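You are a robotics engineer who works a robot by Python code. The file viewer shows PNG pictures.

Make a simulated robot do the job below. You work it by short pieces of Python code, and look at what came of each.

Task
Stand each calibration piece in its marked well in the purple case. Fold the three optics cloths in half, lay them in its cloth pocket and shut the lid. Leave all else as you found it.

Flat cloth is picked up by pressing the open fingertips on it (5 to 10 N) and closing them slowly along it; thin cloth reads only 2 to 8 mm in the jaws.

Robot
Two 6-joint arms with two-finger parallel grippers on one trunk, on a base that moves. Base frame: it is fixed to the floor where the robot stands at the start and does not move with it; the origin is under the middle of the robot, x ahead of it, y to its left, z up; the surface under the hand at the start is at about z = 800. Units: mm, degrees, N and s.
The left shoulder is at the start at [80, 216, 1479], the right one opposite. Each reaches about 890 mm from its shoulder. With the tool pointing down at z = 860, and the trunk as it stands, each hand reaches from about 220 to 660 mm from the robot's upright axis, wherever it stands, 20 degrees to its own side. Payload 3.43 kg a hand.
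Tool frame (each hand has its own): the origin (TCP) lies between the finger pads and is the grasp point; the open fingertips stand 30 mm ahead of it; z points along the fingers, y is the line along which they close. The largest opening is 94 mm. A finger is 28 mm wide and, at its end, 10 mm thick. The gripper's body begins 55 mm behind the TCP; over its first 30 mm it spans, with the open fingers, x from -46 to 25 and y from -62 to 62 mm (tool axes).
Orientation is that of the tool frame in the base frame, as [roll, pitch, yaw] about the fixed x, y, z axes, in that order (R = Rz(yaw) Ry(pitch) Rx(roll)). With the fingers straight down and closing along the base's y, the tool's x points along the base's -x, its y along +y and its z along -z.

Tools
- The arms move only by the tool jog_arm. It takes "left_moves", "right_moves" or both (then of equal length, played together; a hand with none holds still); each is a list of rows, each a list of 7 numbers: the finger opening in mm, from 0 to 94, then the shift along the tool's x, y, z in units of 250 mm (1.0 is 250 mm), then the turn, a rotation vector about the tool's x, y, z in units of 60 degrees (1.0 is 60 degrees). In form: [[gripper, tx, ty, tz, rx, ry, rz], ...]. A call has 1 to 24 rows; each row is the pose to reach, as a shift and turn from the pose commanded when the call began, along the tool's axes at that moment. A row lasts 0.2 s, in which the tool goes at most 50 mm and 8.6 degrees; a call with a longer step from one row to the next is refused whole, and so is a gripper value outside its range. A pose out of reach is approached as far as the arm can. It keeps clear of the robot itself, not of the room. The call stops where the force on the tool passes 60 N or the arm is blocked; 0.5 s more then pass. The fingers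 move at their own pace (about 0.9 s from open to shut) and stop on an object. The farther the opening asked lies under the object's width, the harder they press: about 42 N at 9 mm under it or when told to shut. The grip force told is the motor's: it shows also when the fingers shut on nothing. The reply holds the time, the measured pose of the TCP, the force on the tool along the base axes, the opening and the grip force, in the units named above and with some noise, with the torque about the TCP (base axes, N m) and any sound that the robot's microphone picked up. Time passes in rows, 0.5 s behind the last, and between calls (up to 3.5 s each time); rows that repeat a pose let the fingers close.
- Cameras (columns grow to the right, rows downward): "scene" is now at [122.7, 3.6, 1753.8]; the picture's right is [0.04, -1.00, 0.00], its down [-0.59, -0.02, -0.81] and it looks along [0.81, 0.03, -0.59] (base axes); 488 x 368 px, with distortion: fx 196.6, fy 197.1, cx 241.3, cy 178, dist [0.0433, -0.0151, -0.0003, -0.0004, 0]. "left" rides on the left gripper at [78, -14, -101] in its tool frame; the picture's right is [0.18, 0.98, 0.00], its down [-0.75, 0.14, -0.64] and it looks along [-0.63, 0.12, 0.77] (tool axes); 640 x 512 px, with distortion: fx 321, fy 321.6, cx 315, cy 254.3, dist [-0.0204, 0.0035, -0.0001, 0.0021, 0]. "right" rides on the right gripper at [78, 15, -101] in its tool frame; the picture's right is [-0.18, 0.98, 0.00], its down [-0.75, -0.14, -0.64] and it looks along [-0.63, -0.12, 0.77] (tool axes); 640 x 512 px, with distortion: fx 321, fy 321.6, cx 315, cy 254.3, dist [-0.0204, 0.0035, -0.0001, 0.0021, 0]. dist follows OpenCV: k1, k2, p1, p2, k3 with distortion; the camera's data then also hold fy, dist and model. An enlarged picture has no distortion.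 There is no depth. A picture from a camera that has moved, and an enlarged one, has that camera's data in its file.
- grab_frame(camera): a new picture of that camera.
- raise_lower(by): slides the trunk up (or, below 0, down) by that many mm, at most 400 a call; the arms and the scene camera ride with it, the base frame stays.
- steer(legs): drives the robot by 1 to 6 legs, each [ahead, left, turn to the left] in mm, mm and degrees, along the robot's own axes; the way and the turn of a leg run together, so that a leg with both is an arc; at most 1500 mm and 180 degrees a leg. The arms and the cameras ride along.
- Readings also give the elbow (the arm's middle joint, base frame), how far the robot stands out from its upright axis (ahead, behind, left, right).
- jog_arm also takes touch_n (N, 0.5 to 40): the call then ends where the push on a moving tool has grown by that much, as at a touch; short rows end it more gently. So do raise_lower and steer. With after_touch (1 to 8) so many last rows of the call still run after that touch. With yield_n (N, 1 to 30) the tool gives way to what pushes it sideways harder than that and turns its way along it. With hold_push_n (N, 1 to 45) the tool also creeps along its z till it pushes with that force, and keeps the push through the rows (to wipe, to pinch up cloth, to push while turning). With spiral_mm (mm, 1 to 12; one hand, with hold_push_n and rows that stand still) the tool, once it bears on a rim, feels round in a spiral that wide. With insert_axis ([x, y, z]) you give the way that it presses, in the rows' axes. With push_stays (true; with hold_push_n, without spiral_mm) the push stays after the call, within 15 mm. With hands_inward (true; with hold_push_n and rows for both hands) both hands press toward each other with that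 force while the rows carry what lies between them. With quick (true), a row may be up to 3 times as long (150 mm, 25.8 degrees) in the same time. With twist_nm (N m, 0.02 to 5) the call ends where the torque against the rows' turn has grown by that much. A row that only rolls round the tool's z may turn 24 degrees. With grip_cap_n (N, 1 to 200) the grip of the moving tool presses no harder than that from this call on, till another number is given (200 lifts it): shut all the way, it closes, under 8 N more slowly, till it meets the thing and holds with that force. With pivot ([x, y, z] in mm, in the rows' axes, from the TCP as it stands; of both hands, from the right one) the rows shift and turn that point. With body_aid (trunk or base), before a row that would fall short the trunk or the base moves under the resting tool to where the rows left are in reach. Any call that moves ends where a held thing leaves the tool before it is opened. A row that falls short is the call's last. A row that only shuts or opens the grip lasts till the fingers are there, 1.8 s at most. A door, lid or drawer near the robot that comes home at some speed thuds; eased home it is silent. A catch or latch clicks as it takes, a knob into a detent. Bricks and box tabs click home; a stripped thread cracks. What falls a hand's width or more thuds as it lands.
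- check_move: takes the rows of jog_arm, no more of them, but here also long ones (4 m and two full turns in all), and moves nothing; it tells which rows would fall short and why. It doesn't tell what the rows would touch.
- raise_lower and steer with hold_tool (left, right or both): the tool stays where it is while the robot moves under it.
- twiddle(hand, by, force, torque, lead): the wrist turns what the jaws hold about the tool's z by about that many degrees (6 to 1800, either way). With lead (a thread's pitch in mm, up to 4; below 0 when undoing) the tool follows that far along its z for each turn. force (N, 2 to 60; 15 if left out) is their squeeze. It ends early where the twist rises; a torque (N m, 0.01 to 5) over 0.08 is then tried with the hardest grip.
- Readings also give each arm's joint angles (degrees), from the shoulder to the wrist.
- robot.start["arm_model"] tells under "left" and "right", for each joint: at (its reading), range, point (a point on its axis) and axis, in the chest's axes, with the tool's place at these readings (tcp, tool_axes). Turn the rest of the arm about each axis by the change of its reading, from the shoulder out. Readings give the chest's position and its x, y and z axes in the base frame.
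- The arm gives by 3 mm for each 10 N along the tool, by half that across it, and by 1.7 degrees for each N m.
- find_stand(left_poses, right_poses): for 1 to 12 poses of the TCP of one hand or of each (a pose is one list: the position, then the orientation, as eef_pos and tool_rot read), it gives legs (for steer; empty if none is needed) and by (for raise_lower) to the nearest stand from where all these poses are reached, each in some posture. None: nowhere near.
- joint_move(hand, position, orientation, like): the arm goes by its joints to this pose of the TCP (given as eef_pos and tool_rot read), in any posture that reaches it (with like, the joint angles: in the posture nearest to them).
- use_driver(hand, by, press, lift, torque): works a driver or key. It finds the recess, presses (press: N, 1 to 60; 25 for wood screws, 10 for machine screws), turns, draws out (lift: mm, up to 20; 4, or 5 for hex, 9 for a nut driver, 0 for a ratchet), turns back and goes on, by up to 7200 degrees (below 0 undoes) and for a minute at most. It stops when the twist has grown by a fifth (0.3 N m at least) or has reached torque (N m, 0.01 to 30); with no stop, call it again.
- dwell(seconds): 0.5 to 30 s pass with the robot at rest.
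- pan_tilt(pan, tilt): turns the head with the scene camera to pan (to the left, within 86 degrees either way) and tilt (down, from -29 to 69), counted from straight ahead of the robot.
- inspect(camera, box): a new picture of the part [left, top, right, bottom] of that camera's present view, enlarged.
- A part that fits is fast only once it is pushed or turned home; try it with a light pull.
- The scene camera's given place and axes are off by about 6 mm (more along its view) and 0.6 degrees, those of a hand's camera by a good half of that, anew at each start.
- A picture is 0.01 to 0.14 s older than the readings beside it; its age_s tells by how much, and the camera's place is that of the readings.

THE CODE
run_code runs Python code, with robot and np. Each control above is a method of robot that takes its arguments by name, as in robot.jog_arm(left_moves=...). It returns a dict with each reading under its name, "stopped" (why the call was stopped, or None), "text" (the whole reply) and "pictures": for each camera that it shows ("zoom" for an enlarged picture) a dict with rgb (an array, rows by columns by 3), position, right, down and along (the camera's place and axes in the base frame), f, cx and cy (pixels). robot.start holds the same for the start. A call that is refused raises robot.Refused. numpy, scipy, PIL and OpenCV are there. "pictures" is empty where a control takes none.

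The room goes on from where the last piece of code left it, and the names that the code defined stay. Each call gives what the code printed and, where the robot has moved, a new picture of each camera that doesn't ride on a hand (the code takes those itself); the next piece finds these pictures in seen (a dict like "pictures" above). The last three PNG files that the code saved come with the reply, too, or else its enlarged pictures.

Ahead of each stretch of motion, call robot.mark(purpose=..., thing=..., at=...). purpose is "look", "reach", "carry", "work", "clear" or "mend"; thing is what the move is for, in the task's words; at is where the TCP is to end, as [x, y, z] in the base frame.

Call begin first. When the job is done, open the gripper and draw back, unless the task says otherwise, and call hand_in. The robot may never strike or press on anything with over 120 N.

Request:
begin()

```text
The code runs in /workdir/runs/start0.
clock: 0.0
left_eef_pos: [622.2, 141.8, 1101.0]
left_tool_rot: [-180.0, 0.0, 180.0]
left_wrist_force: [0.0, 0.0, 0.0]
left_wrist_torque: [0.0, 0.0, 0.0]
left_finger_gap: 93.9
left_gripper_force: 0.2
left_joint angles: [-7.8, 36.0, 0.0, 78.7, 0.0, -114.7, 7.8]
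left_elbow: [321.0, 183.0, 1207.0]
right_eef_pos: [434.7, -235.4, 999.7]
right_tool_rot: [-179.9, 0.1, -179.9]
right_wrist_force: [0.0, 0.0, 0.0]
right_wrist_torque: [0.0, 0.0, 0.0]
right_finger_gap: 93.9
right_gripper_force: 0.0
right_joint angles: [3.1, 1.6, 0.0, 110.9, -0.1, -112.5, -3.3]
right_elbow: [127.0, -218.0, 1118.0]
trunk travel left (down, up): [-810.0, 30.0]
robot x, y, heading: [-3.1, -1.3, 0.1]
stands out: [670.0, 330.0, 300.0, 300.0]
chest position: [0.4, -0.0, 1478.6]
chest axes: [[1.0, 0.0, -0.0002], [0.0, 1.0, 0.0], [0.0002, 0.0, 1.0]]
head pan, tilt: [2.2, 35.8]
at 0 s; pictures: scene
```

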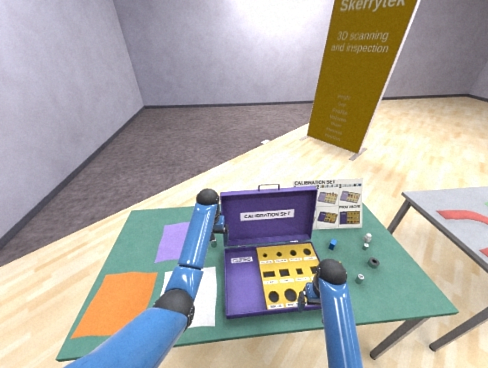

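```python
from PIL import Image
import json
print(robot.start.keys())
print(robot.start['arm_model'])
def sv(p,name):
    Image.fromarray(np.asarray(p['rgb']).astype(np.uint8)).save(name)
r=robot.inspect(camera='scene',box=[200,160,400,320]); z1=r['pictures']['zoom']; sv(z1,'z1.png')
print({k:v for k,v in z1.items() if k!='rgb'}, z1['rgb'].shape)
r=robot.grab_frame(camera='left'); L0=r['pictures']['left']; sv(L0,'l.png')
r=robot.grab_frame(camera='right'); R0=r['pictures']['right']; sv(R0,'r.png')
print({k:v for k,v in R0.items() if k!='rgb'})
print(r['text'])
```

```text
dict_keys(['stopped', 'text', 'clock', 'left_eef_pos', 'left_tool_rot', 'left_wrist_force', 'left_wrist_torque', 'left_finger_gap', 'left_gripper_force', 'left_joint angles', 'left_elbow', 'right_eef_pos', 'right_tool_rot', 'right_wrist_force', 'right_wrist_torque', 'right_finger_gap', 'right_gripper_force', 'right_joint angles', 'right_elbow', 'trunk travel left (down, up)', 'robot x, y, heading', 'stands out', 'chest position', 'chest axes', 'head pan, tilt', 'pictures', 'arm_model'])
{'left': {'at': [-7.75, 36.0, 0.0, 78.69, 0.01, -114.69, 7.77], 'range': [[-107.0, 107.0], [-66.0, 124.0], [0.0, 0.0], [2.0, 147.0], [-164.0, 164.0], [-115.0, 115.0], [-172.0, 172.0]], 'point': [[79.6, 215.7, 102.1], [79.6, 215.7, 0.2], [143.0, 207.0, -87.7], [320.4, 182.9, -271.2], [427.2, 168.4, -262.4], [621.6, 141.9, -172.1], [621.6, 141.9, -242.1]], 'axis': [[-0.0002, 0.0, 1.0], [-0.1349, -0.9909, 0.0], [0.0, 0.0, 0.0], [-0.1349, -0.9909, 0.0], [-0.9002, 0.1225, -0.4179], [-0.1349, -0.9909, 0.0001], [-0.0002, 0.0001, 1.0]], 'slides': [False, False, False, False, False, False, False], 'tcp': [621.7, 141.9, -377.1], 'tool_axes': [[-1.0, -0.0002, -0.0002], [-0.0002, 1.0, -0.0001], [0.0002, -0.0001, -1.0]]}, 'right': {'at':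 [3.15, 1.61, 0.0, 110.92, -0.09, -112.46, -3.25], 'range': [[-107.0, 107.0], [-66.0, 124.0], [0.0, 0.0], [2.0, 147.0], [-164.0, 164.0], [-115.0, 115.0], [-172.0, 172.0]], 'point': [[79.6, -215.6, 102.1], [79.6, -215.6, 0.2], [82.7, -215.8, -108.5], [126.8, -218.2, -361.0], [234.7, -224.1, -356.2], [433.9, -235.1, -273.4], [434.0, -235.2, -343.4]], 'axis': [[0.0002, 0.0, -1.0], [-0.0549, -0.9985, 0.0], [0.0, 0.0, 0.0], [-0.0549, -0.9985, 0.0], [0.9222, -0.0507, 0.3835], [-0.0555, -0.9985, 0.0015], [0.0016, -0.0016, -1.0]], 'slides': [False, False, False, False, False, False, False], 'tcp': [434.2, -235.4, -478.4], 'tool_axes': [[-1.0, -0.0013, -0.0016], [-0.0013, 1.0, -0.0016], [0.0016, -0.0016, -1.0]]}}
{'position': array([ 122.7,    3.6, 1753.8]), 'right': array([ 0.0384, -0.9993,  0.    ]), 'down': array([-0.5851, -0.0224, -0.8106]), 'along': array([ 0.81  ,  0.0311, -0.5856]), 'f': 466.5, 'cx': 108.3, 'cy': 42.4, 'age_s': 0.036} (372, 488, 3)
{'position': array([ 358.1, -220.9, 1099.4]), 'right': array([ 0.1835,  0.983 , -0.0018]), 'down': array([ 0.7539, -0.1395,  0.642 ]), 'along': array([ 0.6308, -0.1192, -0.7667]), 'f': 321.0, 'cx': 315.0, 'cy': 254.3, 'fy': 321.6, 'dist': array([-0.0204,  0.0035, -0.0001,  0.0021,  0.    ]), 'model': 'radial', 'age_s': 0.052}
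taken
at 0 s; pictures: z1.png, l.png, r.png
```

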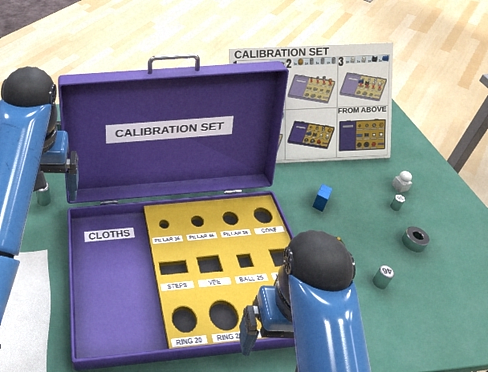

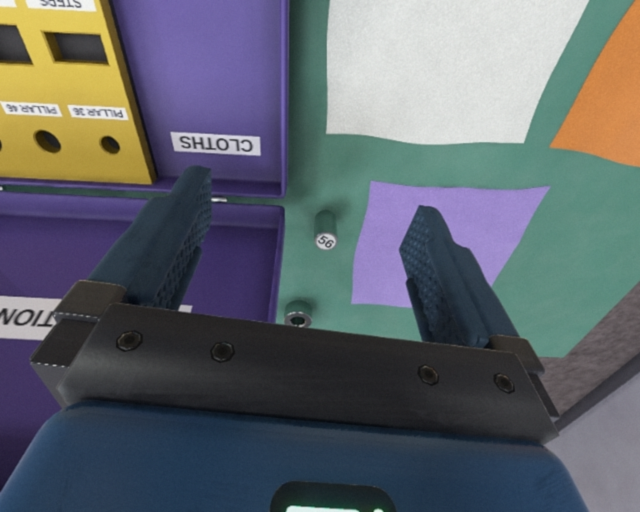

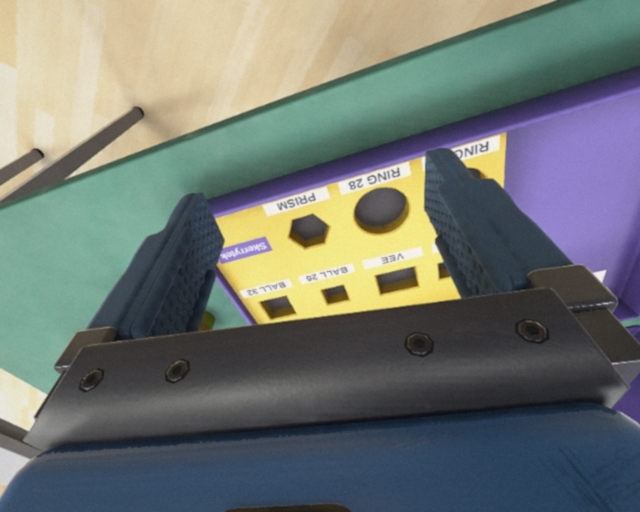

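```python
def zoom(cam,box,name,scale=1):
    r=robot.inspect(camera=cam,box=box); z=r['pictures']['zoom']
    im=Image.fromarray(np.asarray(z['rgb']).astype(np.uint8))
    if scale!=1: im=im.resize((int(im.width*scale),int(im.height*scale)),Image.LANCZOS)
    im.save(name); return z
za=zoom('scene',[288,172,370,234],'z1.png',2)
zb=zoom('scene',[318,225,400,290],'z2.png',2)
zc=zoom('scene',[245,238,335,315],'z3.png',2)
```

```text
at 0 s; pictures: z1.png, z2.png, z3.png
```

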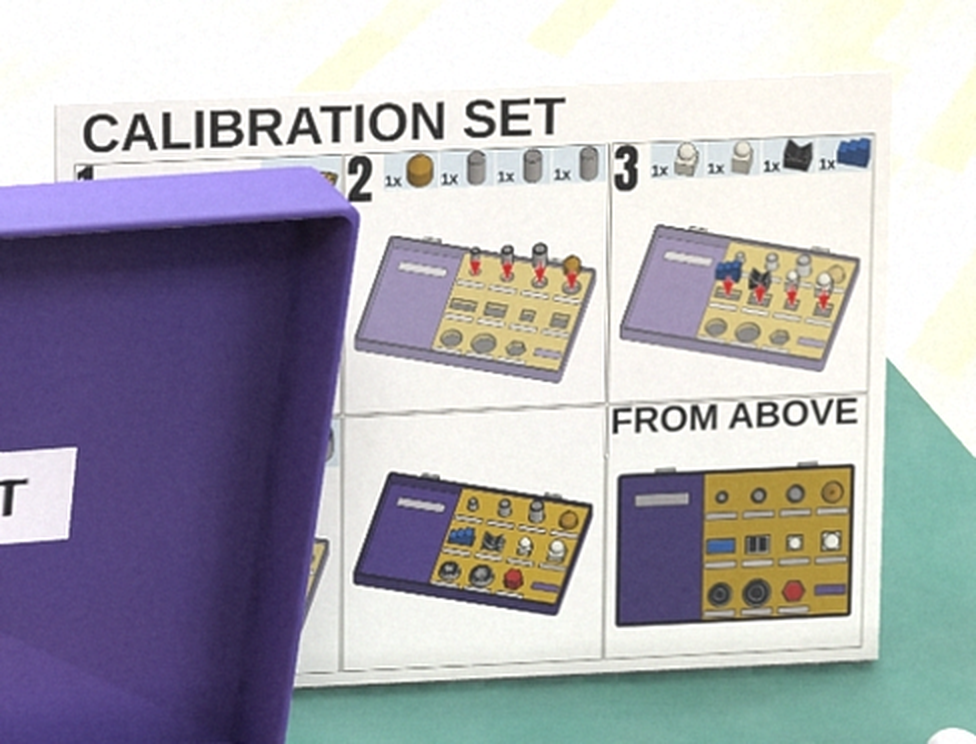

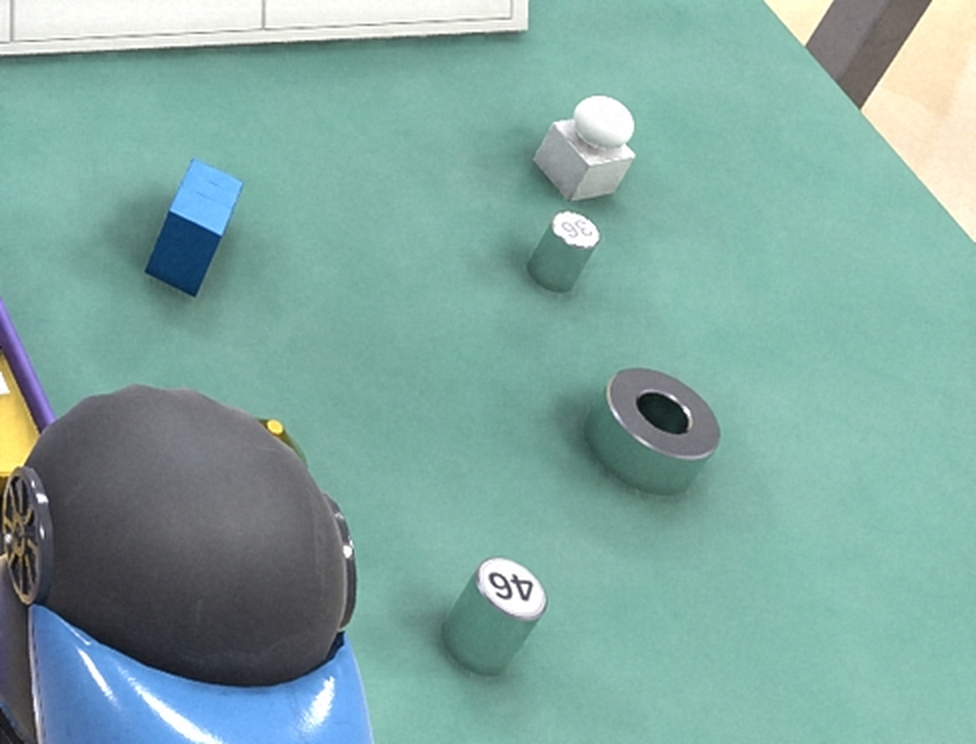

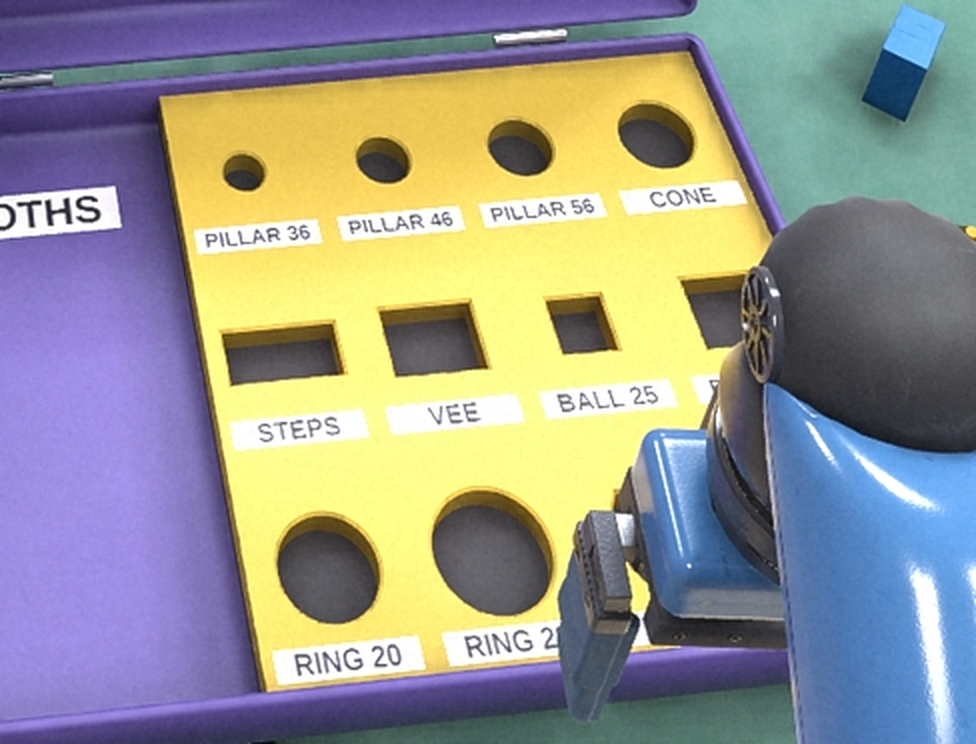

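```python
zd=zoom('scene',[140,190,250,273],'z1.png',2)
ze=zoom('scene',[50,200,250,368],'z2.png',2)
zf=zoom('left',[240,170,400,340],'z3.png',1.5)
```

```text
at 0 s; pictures: z1.png, z2.png, z3.png
```

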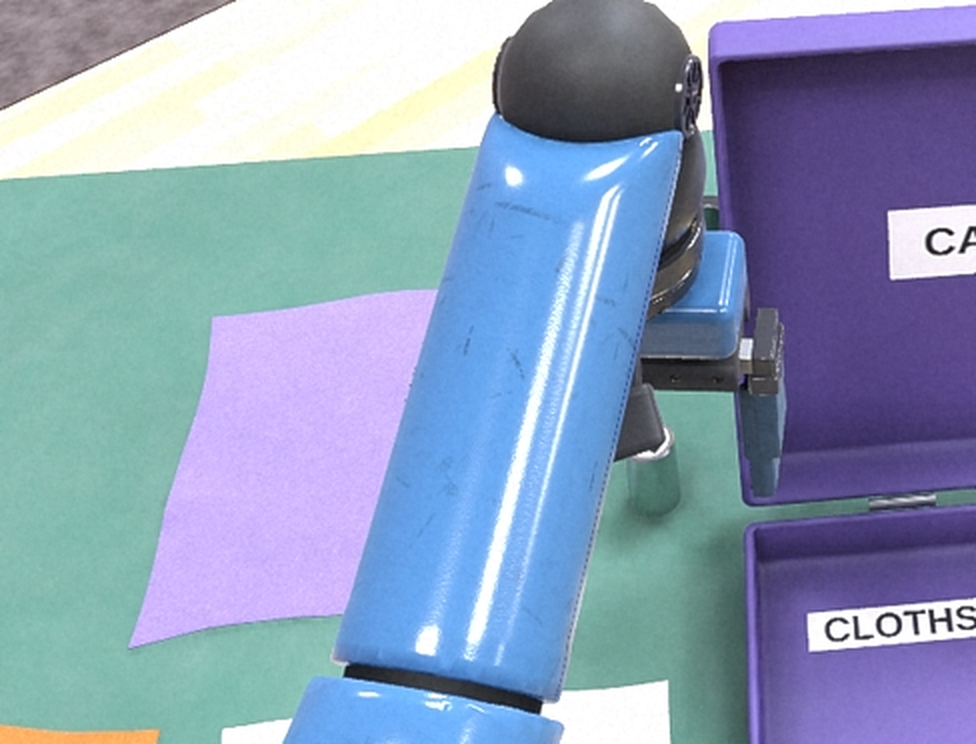

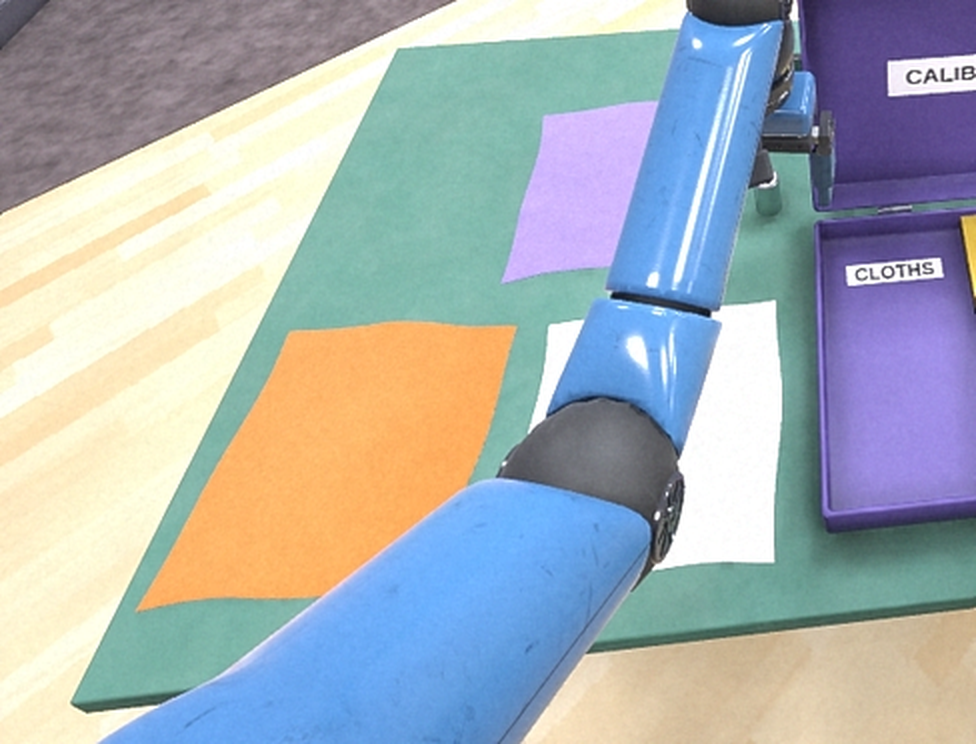

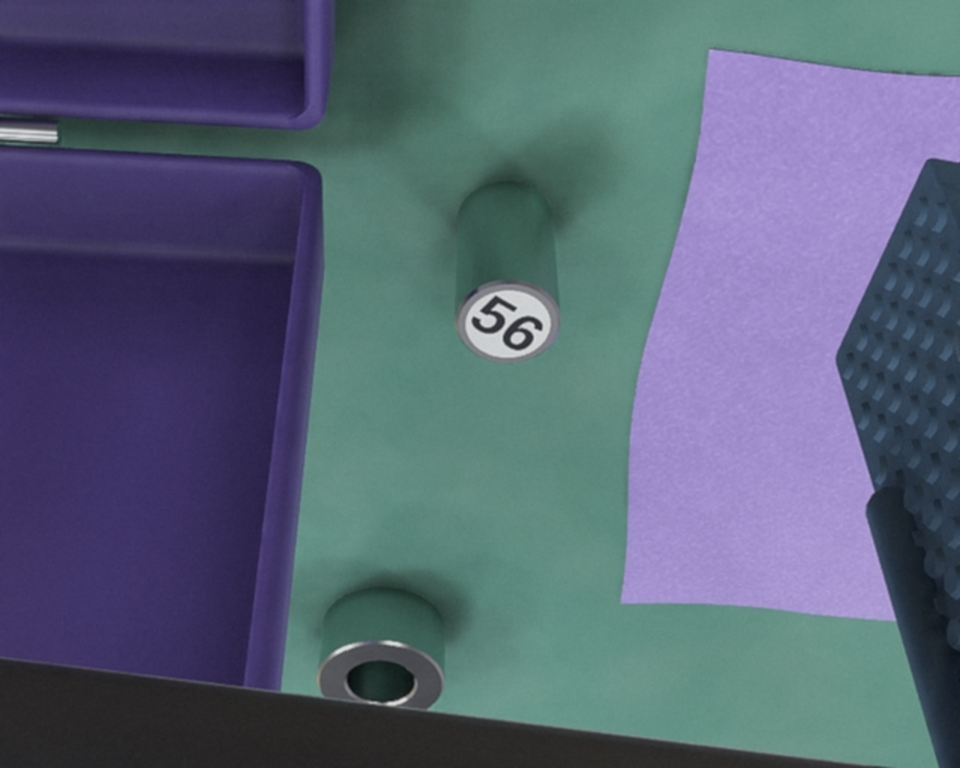

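```python
import cv2
from scipy.spatial.transform import Rotation as Rot
np.set_printoptions(precision=1,suppress=True,linewidth=160)
def ray(p,u,v,s=1):
    u=(u+0.5)/s-0.5; v=(v+0.5)/s-0.5
    fx=p['f']; fy=p.get('fy',fx)
    if 'dist' in p and p['dist'] is not None:
        K=np.array([[fx,0,p['cx']],[0,fy,p['cy']],[0,0,1.]])
        x,y=cv2.undistortPoints(np.array([[[u,v]]],float),K,np.array(p['dist'],float))[0,0]
    else: x,y=(u-p['cx'])/fx,(v-p['cy'])/fy
    d=np.array(p['along'])+x*np.array(p['right'])+y*np.array(p['down'])
    return np.array(p['position'],float),d/np.linalg.norm(d)
def onz(p,u,v,z,s=1):
    o,d=ray(p,u,v,s); return o+d*(z-o[2])/d[2]
def tri(*rays):
    A=np.zeros((3,3));b=np.zeros(3)
    for o,d in rays:
        M=np.eye(3)-np.outer(d,d);A+=M;b+=M@o
    x=np.linalg.solve(A,b)
    return x,[round(float(np.linalg.norm(np.cross(x-o,d))),1) for o,d in rays]
def proj(p,X,s=1):
    X=np.atleast_2d(np.array(X,float))-np.array(p['position'])
    c=np.stack([X@np.array(p['right']),X@np.array(p['down']),X@np.array(p['along'])],1)
    fx=p['f']; fy=p.get('fy',fx)
    K=np.array([[fx,0,p['cx']],[0,fy,p['cy']],[0,0,1.]])
    dist=np.array(p['dist'],float) if p.get('dist') is not None else np.zeros(5)
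    uv=cv2.projectPoints(c.reshape(-1,1,3),np.zeros(3),np.zeros(3),K,dist)[0].reshape(-1,2)
    return (uv+0.5)*s-0.5
S0=robot.start['pictures']['scene']
print('lilac near-left corner', tri(ray(zd,130,648,2),ray(L0,550,187)))
print('white far-right', tri(ray(zd,668,681,2),ray(L0,327,134)))
print('orange far-right', tri(ray(ze,517,326,2),ray(L0,551,148)))
print('p36 well', tri(ray(zc,244,171,2),ray(L0,110,145)))
print('p46 well', tri(ray(zc,383,160,2),ray(L0,47,141)))
print('ring28 well', tri(ray(zc,493,550,2),ray(R0,382,209)))
print('ball25 well', tri(ray(zc,583,323,2),ray(R0,335,294)))
print('case far left corner', tri(ray(zd,748,526,2),ray(zf,318,125,1.5)))
for n,(u,v) in dict(steps=(185,250),ball=(585,165),p36=(555,270),ring=(645,450),p46=(480,640),cone=(260,450)).items(): print(n,onz(zb,u,v,800,2))
print('p56',onz(zf,506,222,800,1.5),'ring',onz(zf,384,628,800,1.5))
for n,(u,v) in dict(o1=(287,331),o2=(517,326),o3=(137,610),w1=(549,324),w2=(776,300),w3=(775,563),l1=(543,115),l2=(502,283),t1=(398,48),t2=(73,703)).items(): print(n,onz(ze,u,v,800,2))
print('table',onz(S0,457,312,800),onz(S0,362,203,800))
```

```text
lilac near-left corner (array([683.4, 473. , 809.2]), [7.5, 7.5])
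white far-right (array([694.2, 166.9, 761. ]), [3.9, 3.9])
orange far-right (array([635.2, 438.4, 809. ]), [8.0, 8.0])
p36 well (array([737.1, -97.8, 811.9]), [0.5, 0.5])
p46 well (array([ 744. , -172.5,  815.6]), [0.3, 0.3])
ring28 well (array([ 529.7, -191.1,  844.2]), [3.9, 3.9])
ball25 well (array([ 643. , -252.9,  835.4]), [3.4, 3.4])
case far left corner (array([795.8, 125.3, 771.1]), [0.4, 0.4])
steps [ 815.1 -472.2  800. ]
ball [ 872.7 -688.3  800. ]
p36 [ 810.7 -645.5  800. ]
ring [ 718.3 -643.2  800. ]
p46 [ 629.4 -532.9  800. ]
cone [ 711.7 -471.6  800. ]
p56 [804.1 191.  800. ] ring [1014.   182.2  800. ]
o1 [617.3 685.5 800. ]
o2 [632.5 436.4 800. ]
o3 [368.8 669.8 800. ]
w1 [636.1 402.  800. ]
w2 [673.5 156.5 800. ]
w3 [424.4 121.3 800. ]
l1 [927.7 513.4 800. ]
l2 [681.9 472.7 800. ]
t1 [1045.6  773.6  800. ]
t2 [306.8 677.3 800. ]
table [ 517.6 -889.   800. ] [1177.7 -797.4  800. ]
at 0 s; pictures: none, as the robot has not moved
```

```python
zg=zoom('scene',[314,180,364,230],'z1.png',2.5)
zh=zoom('scene',[380,170,488,290],'z2.png',2)
zi=zoom('right',[140,120,520,350],'z3.png',1.5)
```

```text
at 0 s; pictures: z1.png, z2.png, z3.png
```

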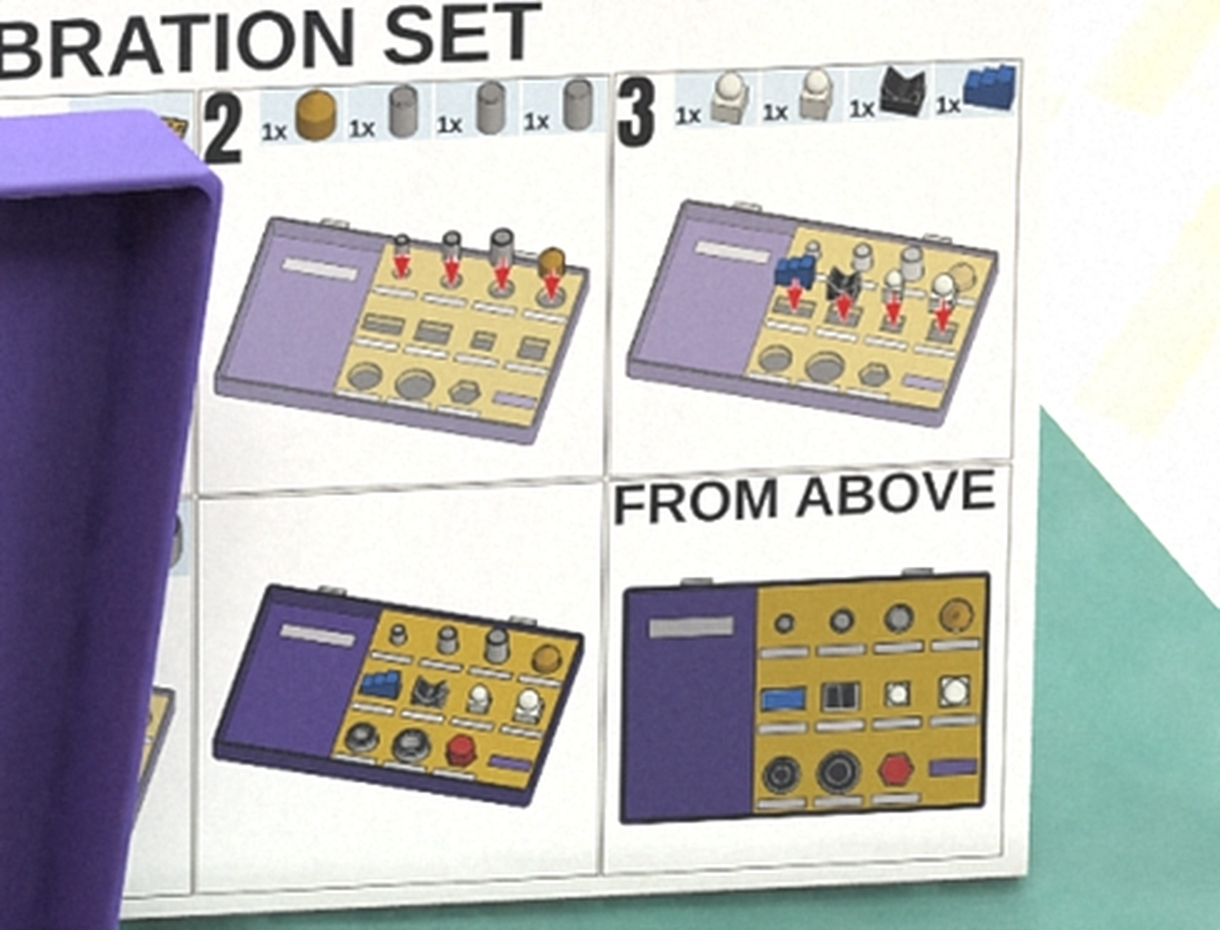

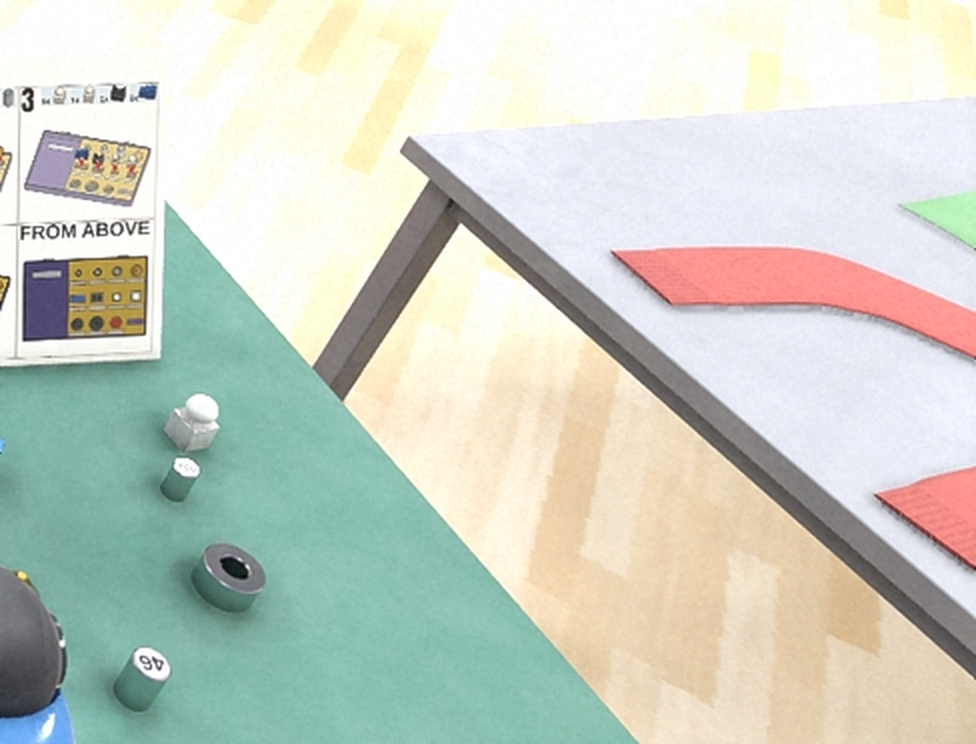

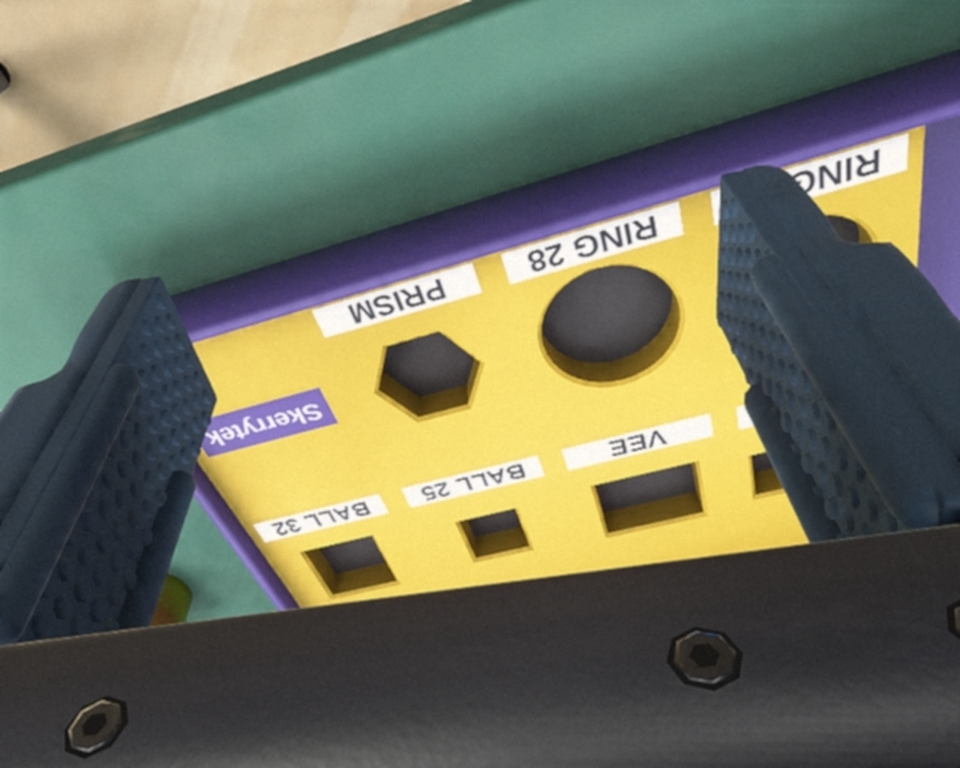

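```python
robot.mark(purpose='look',thing='calibration pieces and table edge',at=[434.7,-235.4,999.7])
r=robot.pan_tilt(pan=-25,tilt=58)
print(r['text'])
S1=robot.grab_frame(camera='scene')['pictures']['scene']
print({k:v for k,v in S1.items() if k!='rgb'})
Image.fromarray(S1['rgb']).resize((976,736),Image.LANCZOS).save('z1.png')
```

```text
clock: 1.3
left_eef_pos: [622.1, 141.8, 1101.0]
left_tool_rot: [-180.0, 0.0, 180.0]
left_wrist_force: [0.0, 0.1, 0.0]
left_wrist_torque: [-0.01, 0.01, -0.01]
left_finger_gap: 93.9
left_gripper_force: 0.0
left_joint angles: [-7.8, 36.0, 0.0, 78.7, 0.0, -114.7, 7.8]
left_elbow: [321.0, 183.0, 1207.0]
right_eef_pos: [434.6, -235.4, 999.8]
right_tool_rot: [-179.9, 0.1, -179.9]
right_wrist_force: [-0.1, -0.1, 0.1]
right_wrist_torque: [0.01, -0.01, 0.01]
right_finger_gap: 93.9
right_gripper_force: 0.0
right_joint angles: [3.1, 1.6, 0.0, 110.9, -0.1, -112.5, -3.3]
right_elbow: [127.0, -218.0, 1118.0]
trunk travel left (down, up): [-810.0, 30.0]
robot x, y, heading: [-3.1, -1.3, 0.1]
stands out: [670.0, 330.0, 300.0, 300.0]
chest position: [0.2, -0.0, 1478.6]
chest axes: [[1.0, 0.0, -0.0001], [0.0, 1.0, 0.0], [0.0001, 0.0, 1.0]]
head pan, tilt: [-25.0, 57.9]
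{'position': array([  95.6,  -30.5, 1721.7]), 'right': array([-0.4, -0.9,  0. ]), 'down': array([-0.8,  0.4, -0.5]), 'along': array([ 0.5, -0.2, -0.8]), 'f': 196.6, 'cx': 241.3, 'cy': 178.0, 'fy': 197.1, 'dist': array([ 0., -0., -0., -0.,  0.]), 'model': 'radial', 'age_s': 0.019}
at 1 s; pictures: scene, z1.png
```

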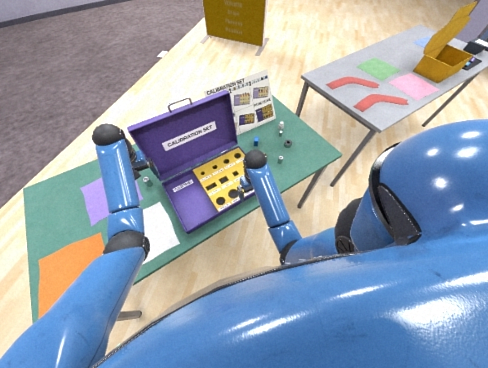

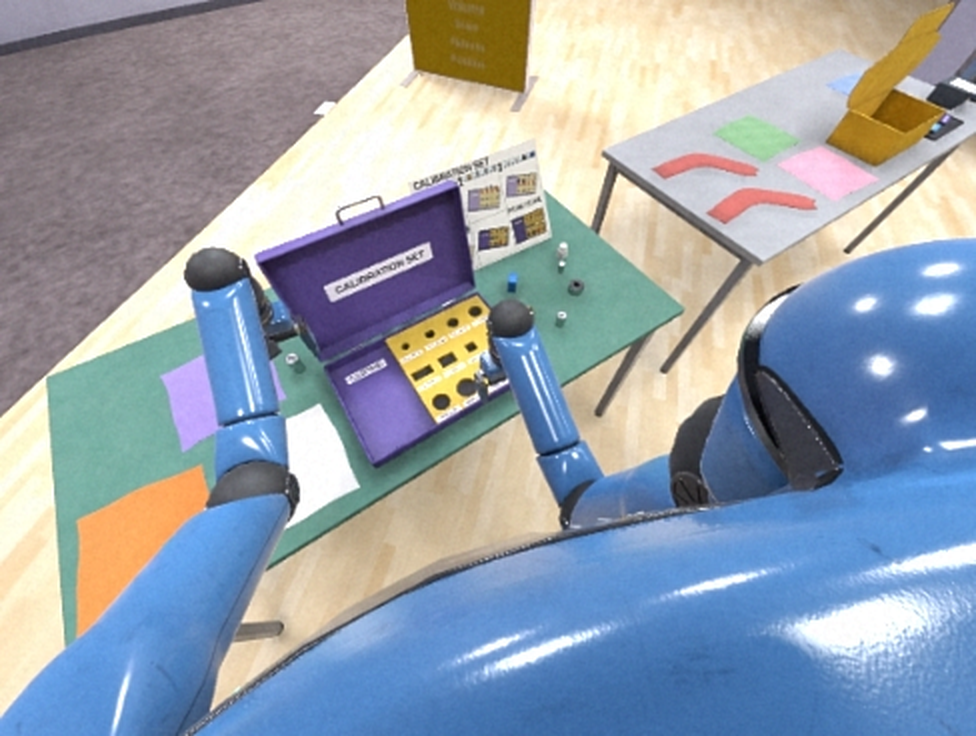

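```python
zoom('scene',[360,0,488,110],'z1.png',2)
zj=zoom('scene',[100,130,190,210],'z2.png',2)
zk=zoom('scene',[225,110,315,190],'z3.png',2)
```

```text
at 1 s; pictures: z1.png, z2.png, z3.png
```

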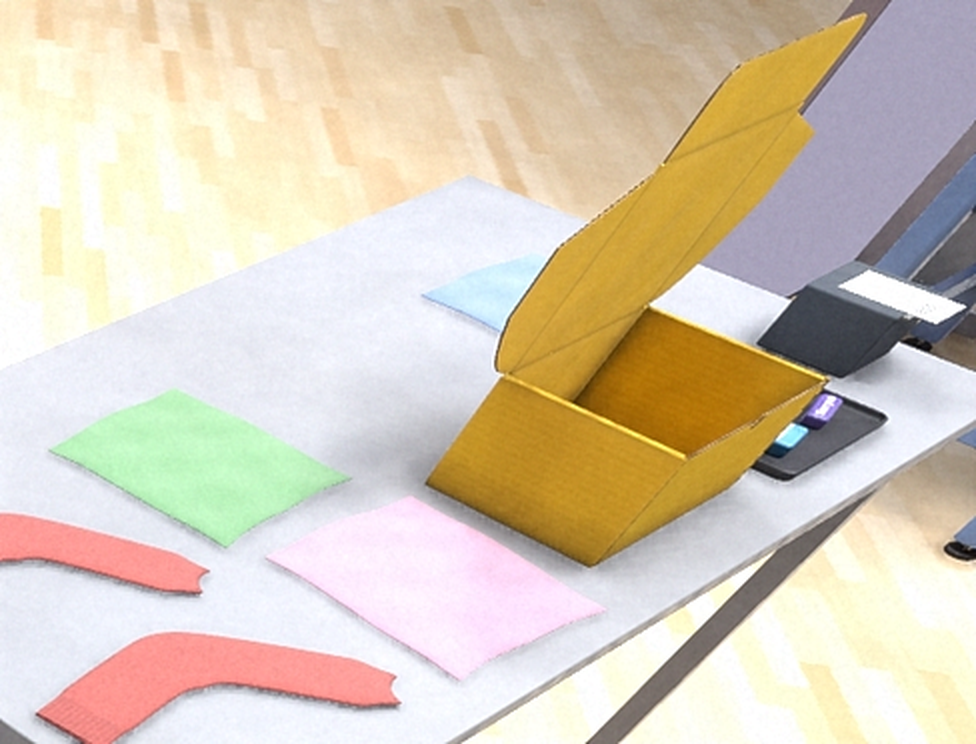

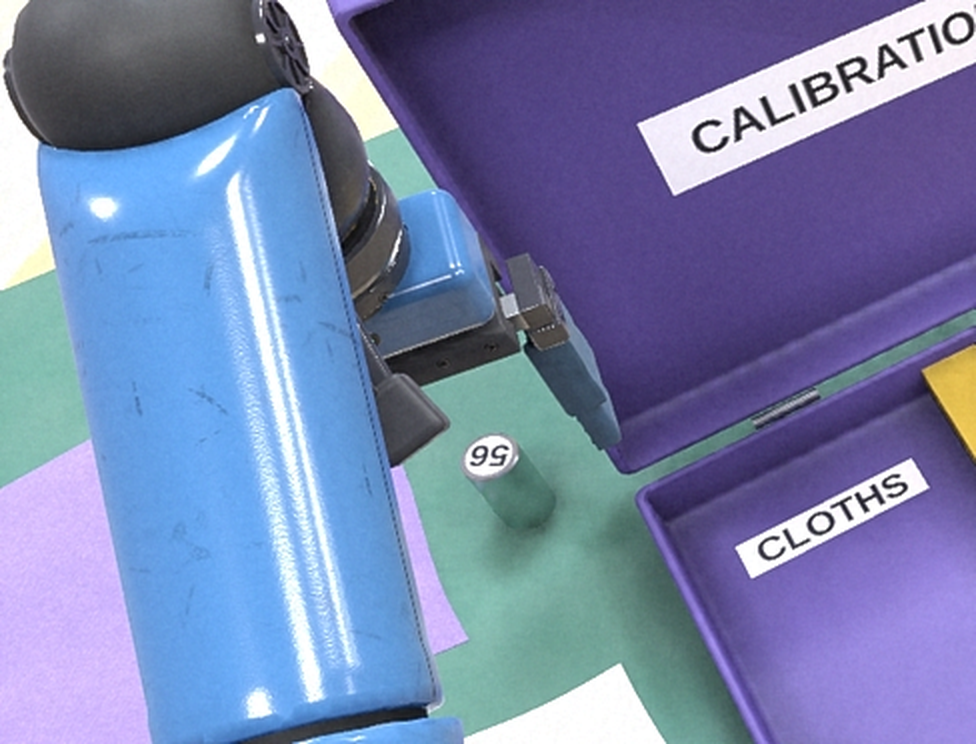

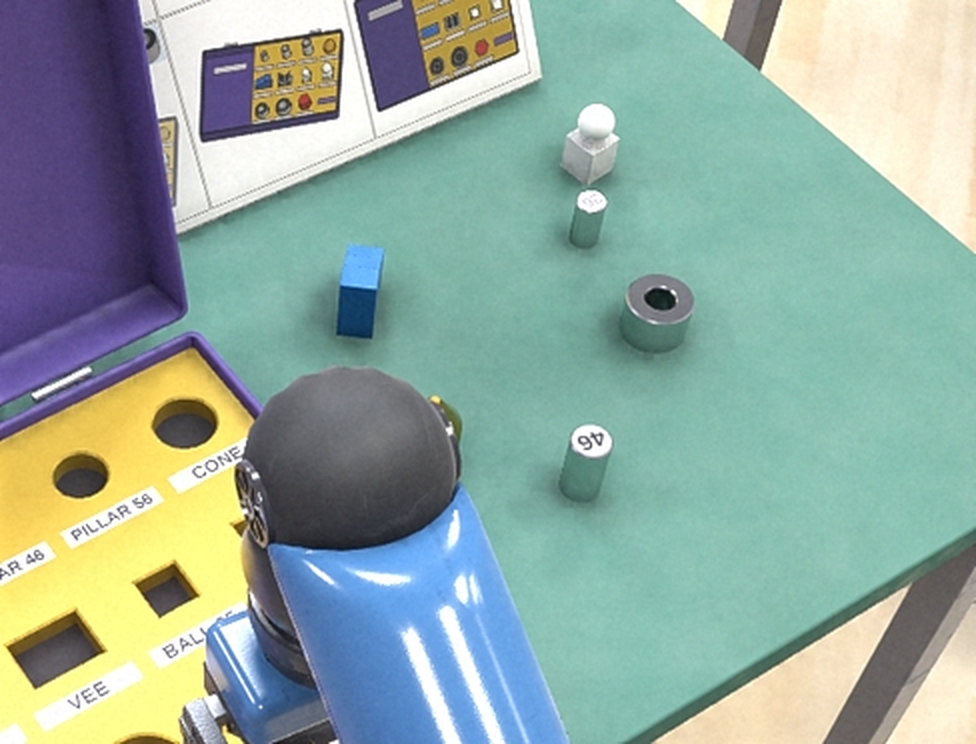

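```python
from scipy.optimize import least_squares
from scipy.spatial.transform import Slerp
AM=robot.start['arm_model']
ST=dict(r)
def upd(r):
    global ST
    if 'left_eef_pos' in r: ST=dict(r)
    return r
def pose(h):
    return np.array(ST[h+'_eef_pos'],float), Rot.from_euler('xyz',ST[h+'_tool_rot'],degrees=True).as_matrix()
def Rdown(yaw=0,tilt=0,roll=0):
    # yaw: heading the hand camera looks to; tilt>0: fingers point ahead along that heading
    return Rot.from_euler('z',yaw,degrees=True).as_matrix()@Rot.from_euler('y',-tilt,degrees=True).as_matrix()@Rot.from_euler('x',roll,degrees=True).as_matrix()@np.diag([-1.,1,-1])
def fk(h,q,full=False):
    m=AM[h]; R=np.eye(3); t=np.zeros(3); pts=[]
    for i in range(7):
        p=np.array(m['point'][i]); pts.append(R@p+t)
        if i==2: continue
        a=np.array(m['axis'][i]); a=a/np.linalg.norm(a)
        Ri=Rot.from_rotvec(a*np.radians(q[i]-m['at'][i])).as_matrix()
        t=R@(p-Ri@p)+t; R=R@Ri
    P=R@np.array(m['tcp'])+t; Rt=R@np.array(m['tool_axes']).T
    return (P,Rt,pts) if full else (P,Rt)
def chest():
    return np.array(ST['chest position'],float), np.array(ST['chest axes'],float).T
def mkchest(x,y,hd,z): return np.array([x,y,z],float), Rot.from_euler('z',hd,degrees=True).as_matrix()
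IDX=[0,1,3,4,5,6]
def ik(h,P,R,ch=None,q0=None):
    c,C=ch if ch is not None else chest()
    Pl=C.T@(np.array(P,float)-c); Rl=C.T@R
    rg=np.array(AM[h]['range'])[IDX]
    q0=np.array(q0 if q0 is not None else ST[h+'_joint angles'],float)
    def f(x):
        q=np.zeros(7); q[IDX]=x; p,Rr=fk(h,q)
        return np.r_[p-Pl,300*Rot.from_matrix(Rr@Rl.T).as_rotvec()]
    s=least_squares(f,np.clip(q0[IDX],rg[:,0]+.01,rg[:,1]-.01),bounds=(rg[:,0],rg[:,1]),xtol=1e-6,ftol=1e-6)
    q=np.zeros(7); q[IDX]=s.x
    return q,float(np.linalg.norm(s.fun))
def row(h,P,R,g,base=None):
    p0,R0_=base if base is not None else pose(h)
    return [float(g)]+list(map(float,R0_.T@(np.array(P,float)-p0)/250))+list(map(float,np.degrees(Rot.from_matrix(R0_.T@R).as_rotvec())/60))
print(ik('right',*pose('right')))
# reach bands for tool down
for dz in (0,-80,-150,-220):
    for z in (840,900,960,1020):
        ok=[d for d in range(100,700,20) if ik('right',[80+d,-216,z],Rdown(),mkchest(0,0,0,1478.6+dz))[1]<1]
        print(dz,z,ok[0] if ok else None,ok[-1] if ok else None)
for x in (300,240,200,160,120):
    rr=robot.check_move(right_moves=[row('right',[x,-30,830],Rdown(90),94)])
    print(x,rr['text'])
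```

```text
(array([   3.1,    1.6,    0. ,  110.8,   -0.1, -112.4,   -3.3]), 1.4447342988726904e-13)
0 840 100 520
0 900 100 560
0 960 100 600
0 1020 100 620
-80 840 100 580
-80 900 100 600
-80 960 140 640
-80 1020 560 660
-150 840 100 620
-150 900 480 640
-150 960 560 660
-150 1020 620 660
-220 840 500 640
-220 900 580 660
-220 960 620 660
-220 1020 660 680
300 every row is in reach
240 every row is in reach
200 every row is in reach
160 right hand would fall short: row 1 (row 1: the arm would meet the robot's body; short by 17.0 mm and 4.0 degrees; no clear posture reaches the last pose from here; it does with the base 0.0 mm ahead and 100.0 to the left; it does with the tool turned by [-11.0, 11.0, 0.0] degrees about the base axes; with body_aid the robot looks for a place from which the rows are in reach)
120 right hand would fall short: row 1 (row 1: the arm would meet the robot's body; short by 56.0 mm and 12.0 degrees; no clear posture reaches the last pose from here; it does with the base -71.0 mm ahead and 71.0 to the left; with body_aid the robot looks for a place from which the rows are in reach)
at 1 s; pictures: scene
```

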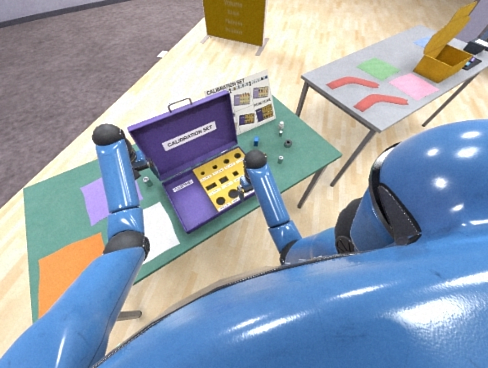

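```python
def dense(wps,blend=40,n=40):
    # wps: list of (P,R,g); returns dense samples with rounded corners
    P=np.array([w[0] for w in wps],float); Rs=Rot.from_matrix(np.array([w[1] for w in wps])); G=np.array([w[2] for w in wps],float)
    m=len(wps)-1; sl=Slerp(np.arange(m+1),Rs)
    def lin(t):
        i=min(int(t),m-1); return P[i]+(P[i+1]-P[i])*(t-i)
    ts=np.linspace(0,m,m*n*3+1); pts=np.array([lin(t) for t in ts])
    L=np.linalg.norm(np.diff(P,axis=0),axis=1)
    for i in range(1,m):
        b=blend[i-1] if hasattr(blend,'__len__') else blend
        if b<=0 or L[i-1]<1e-6 or L[i]<1e-6: continue
        a0=min(0.5,b/L[i-1]); a1=min(0.5,b/L[i]); A=lin(i-a0); B=lin(i+a1)
        for k,t in enumerate(ts):
            if i-a0<t<i+a1:
                s=0.5*(t-(i-a0))/a0 if t<=i else 0.5+0.5*(t-i)/a1
                pts[k]=(1-s)**2*A+2*s*(1-s)*P[i]+s*s*B
    return pts,sl(ts),np.interp(ts,np.arange(m+1),G)
def plan(h,wps,v=42,w=7.6,blend=40,g0=None,n=None,ease=True):
    p0,R0_=pose(h); g0=GR[h] if g0 is None else g0
    pts,Rs,G=dense([(p0,R0_,g0)]+list(wps),blend)
    d=np.linalg.norm(np.diff(pts,axis=0),axis=1); a=np.degrees((Rs[1:]*Rs[:-1].inv()).magnitude())
    c=np.r_[0,np.cumsum(np.maximum(np.maximum(d/v,a/w),1e-6))]
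    N=n or max(1,int(np.ceil(c[-1]+(1.7 if ease else 0))))
    st=np.ones(N)
    if ease and N>=4: st[0]=.5; st[-1]=.25; st[-2]=.65
    elif ease and N>=2: st[0]=.8; st[-1]=.5
    s=np.cumsum(st)/st.sum()*c[-1]
    idx=np.interp(s,c,np.arange(len(c))); out=[]
    for x in idx:
        i=min(int(x),len(c)-2); f=x-i
        out.append((pts[i]*(1-f)+pts[i+1]*f,(Rs[i]*Rot.from_rotvec((Rs[i].inv()*Rs[i+1]).as_rotvec()*f)).as_matrix(),G[i]*(1-f)+G[i+1]*f))
    return out
GR={'left':94.,'right':94.}
def brief(r):
    s='t=%.1f stop=%s'%(r['clock'],r['stopped'])
    for h in('left','right'):
        s+='\n %s %s rot %s F %s gap %.1f gf %.1f'%(h[0],r[h+'_eef_pos'],r[h+'_tool_rot'],r[h+'_wrist_force'],r[h+'_finger_gap'],r[h+'_gripper_force'])
    known=('clock','left_','right_','trunk travel','robot x','stands out','chest','head pan')
    ex=[l for l in r['text'].split('\n') if not l.startswith(known)]
    if ex: s+='\n '+' | '.join(ex)
    print(s)
def ikcheck(h,pl,ch=None):
    q=None; bad=[]
    for i,(P,R,g) in enumerate(pl):
        q,e=ik(h,P,R,ch,q)
        if e>1: bad.append((i,round(e,1)))
    return bad,q
def play(left=None,right=None,quiet=False,check=True,**kw):
    pls={h:p for h,p in(('left',left),('right',right)) if p}
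    N=max(len(p) for p in pls.values())
    for h in pls: pls[h]=list(pls[h])+[pls[h][-1]]*(N-len(pls[h]))
    k=0; nc=int(np.ceil(N/24)); sz=int(np.ceil(N/nc)); base={h:pose(h) for h in pls}
    while k<N:
        args={h+'_moves':[row(h,P,R,float(np.clip(g,0,94)),base[h]) for P,R,g in p[k:k+sz]] for h,p in pls.items()}
        if check:
            t=robot.check_move(**args)['text']
            if 'every row is in reach' not in t: raise RuntimeError(t)
        r=upd(robot.jog_arm(**args,**kw))
        for h,p in pls.items(): GR[h]=p[min(k+sz,N)-1][2]; base[h]=p[min(k+sz,N)-1][:2]
        k+=sz
        if r['stopped']: break
    if not quiet: brief(r)
    return r
def drive_to(x,y,hd,**kw):
    c,C=chest(); h0=np.degrees(np.arctan2(C[1,0],C[0,0])); th=np.radians((hd-h0+180)%360-180)
    d=C[:2,:2].T@(np.array([x,y])-c[:2])
    V=np.eye(2) if abs(th)<1e-4 else np.array([[np.sin(th),-(1-np.cos(th))],[1-np.cos(th),np.sin(th)]])/th
    a=np.linalg.solve(V,d)
    return upd(robot.steer(legs=[[float(a[0]),float(a[1]),float(np.degrees(th))]],**kw))
TH=7.7
def W(u,v,z=None):
    c,s=np.cos(np.radians(TH)),np.sin(np.radians(TH)); p=[c*u-s*v,s*u+c*v]
    return np.array(p if z is None else p+[z])
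def UV(p):
    c,s=np.cos(np.radians(TH)),np.sin(np.radians(TH)); return np.array([c*p[0]+s*p[1],-s*p[0]+c*p[1]]+list(p[2:]))
robot.mark(purpose='reach',thing='calibration pieces: stand at the case',at=[440,400,1050])
pl=plan('left',[([440,400,1050],Rdown(-15,12),94)])
print(len(pl),ikcheck('left',pl))
play(left=pl)
robot.mark(purpose='reach',thing='calibration pieces: stand at the case',at=list(W(640,-535,930)))
r=drive_to(*W(200,-300),TH); brief(r); print(r['robot x, y, heading'],r['chest position'],r['chest axes'],r['stands out'])
```

```text
10 ([(0, 1.6), (1, 5.7), (2, 6.9), (3, 5.7), (4, 2.9)], array([  31.5,    6.9,    0. ,  113.1,    9.3, -111.5,  -42.4]))
Traceback (most recent call last):
  File "code9", line 80, in <module>
    play(left=pl)
    ~~~~^^^^^^^^^
  File "code9", line 58, in play
    if 'every row is in reach' not in t: raise RuntimeError(t)
                                         ^^^^^^^^^^^^^^^^^^^^^
RuntimeError: left hand would fall short: row 2, 3, 4, 5 (row 2: joint 5 at its end (1 is at the shoulder); short by 29.0 mm and 2.0 degrees; another posture of the arm reaches the last pose; with body_aid the robot looks for a place from which the rows are in reach)
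at 1 s; pictures: scene
```

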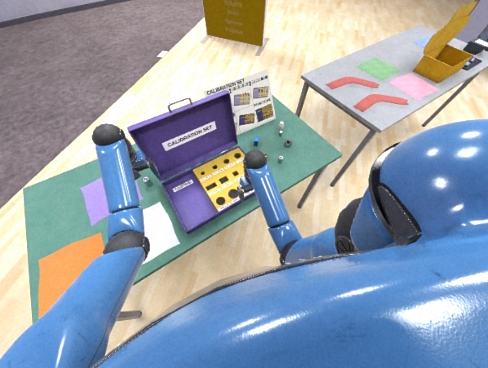

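```python
robot.mark(purpose='reach',thing='calibration pieces: stand at the case',at=[440,400,1040])
pl=plan('left',[([560,230,1062],Rdown(-5,9),94),([440,400,1040],Rdown(-15,14),94)],blend=80)
print(len(pl),ikcheck('left',pl))
play(left=pl)
robot.mark(purpose='reach',thing='calibration pieces: stand at the case',at=list(map(float,W(640,-535,930))))
r=drive_to(*W(200,-300),TH); brief(r); print(r['robot x, y, heading'],r['chest position'],r['chest axes'],r['stands out'])
```

```text
10 ([], array([  32.3,    5.5,    0. ,  112.6,   10.8, -108.3,  -43. ]))
t=3.7 stop=None
 l [439.5, 400.7, 1039.7] rot [-179.8, 14.1, 165.1] F [0.9, -1.2, 1.4] gap 93.9 gf 0.1
 r [434.7, -235.6, 999.7] rot [-179.9, 0.0, -179.9] F [0.8, 0.7, -0.1] gap 93.9 gf 0.0
 left joints allow a turn about the tool's z of: [130.0, -210.0]
t=6.1 stop=None
 l [626.0, 180.9, 1039.9] rot [-180.0, 13.9, 173.0] F [0.4, 0.4, 0.2] gap 93.9 gf 0.1
 r [707.9, -449.6, 998.2] rot [179.9, -0.1, -172.1] F [1.4, 1.3, -0.5] gap 93.9 gf 0.1
[240.7, -272.9, 8.1] [246.4, -276.7, 1478.6] [[0.9906, 0.1366, -0.0023], [-0.1366, 0.9906, 0.0025], [0.0026, -0.0022, 1.0]] [480.0, 390.0, 470.0, 320.0]
at 6 s; pictures: scene
```

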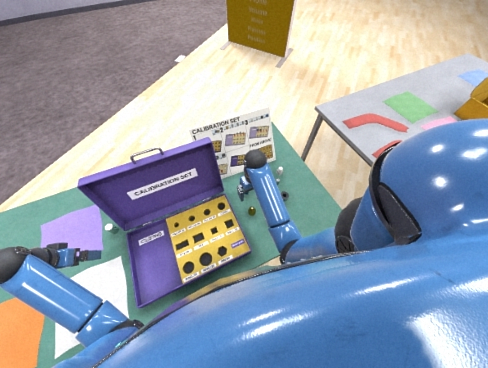

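```python
PICS=[]
def grab(cam,name=None,scale=1,rot=False):
    p=robot.grab_frame(camera=cam)['pictures'][cam]; p['cam']=cam; PICS.append(p)
    if cam!='scene': p['tcp']=pose(cam)
    if name:
        im=Image.fromarray(np.asarray(p['rgb']).astype(np.uint8))
        if scale!=1: im=im.resize((int(im.width*scale),int(im.height*scale)),Image.LANCZOS)
        im.save(name)
    return p
S2=grab('scene'); zS2=zoom('scene',[150,170,300,300],'tmp.png',2)
R1=grab('right'); L1=grab('left')
robot.mark(purpose='reach',thing='pillar 36',at=[708,-450,930])
r=upd(robot.raise_lower(by=-70)); brief(r)
r=upd(robot.pan_tilt(pan=-8,tilt=48))
S3=grab('scene','z1.png',2); R2=grab('right','z2.png',1.5); L2=grab('left','z3.png',1.5)
```

```text
t=7.5 stop=None
 l [623.7, 183.4, 970.4] rot [-179.9, 14.1, 173.0] F [2.3, -0.4, 0.7] gap 93.9 gf 0.2
 r [705.0, -447.4, 930.1] rot [-179.9, 0.1, -172.1] F [0.1, -0.7, 0.8] gap 93.9 gf 0.0
at 9 s; pictures: scene, z1.png, z2.png, z3.png
```

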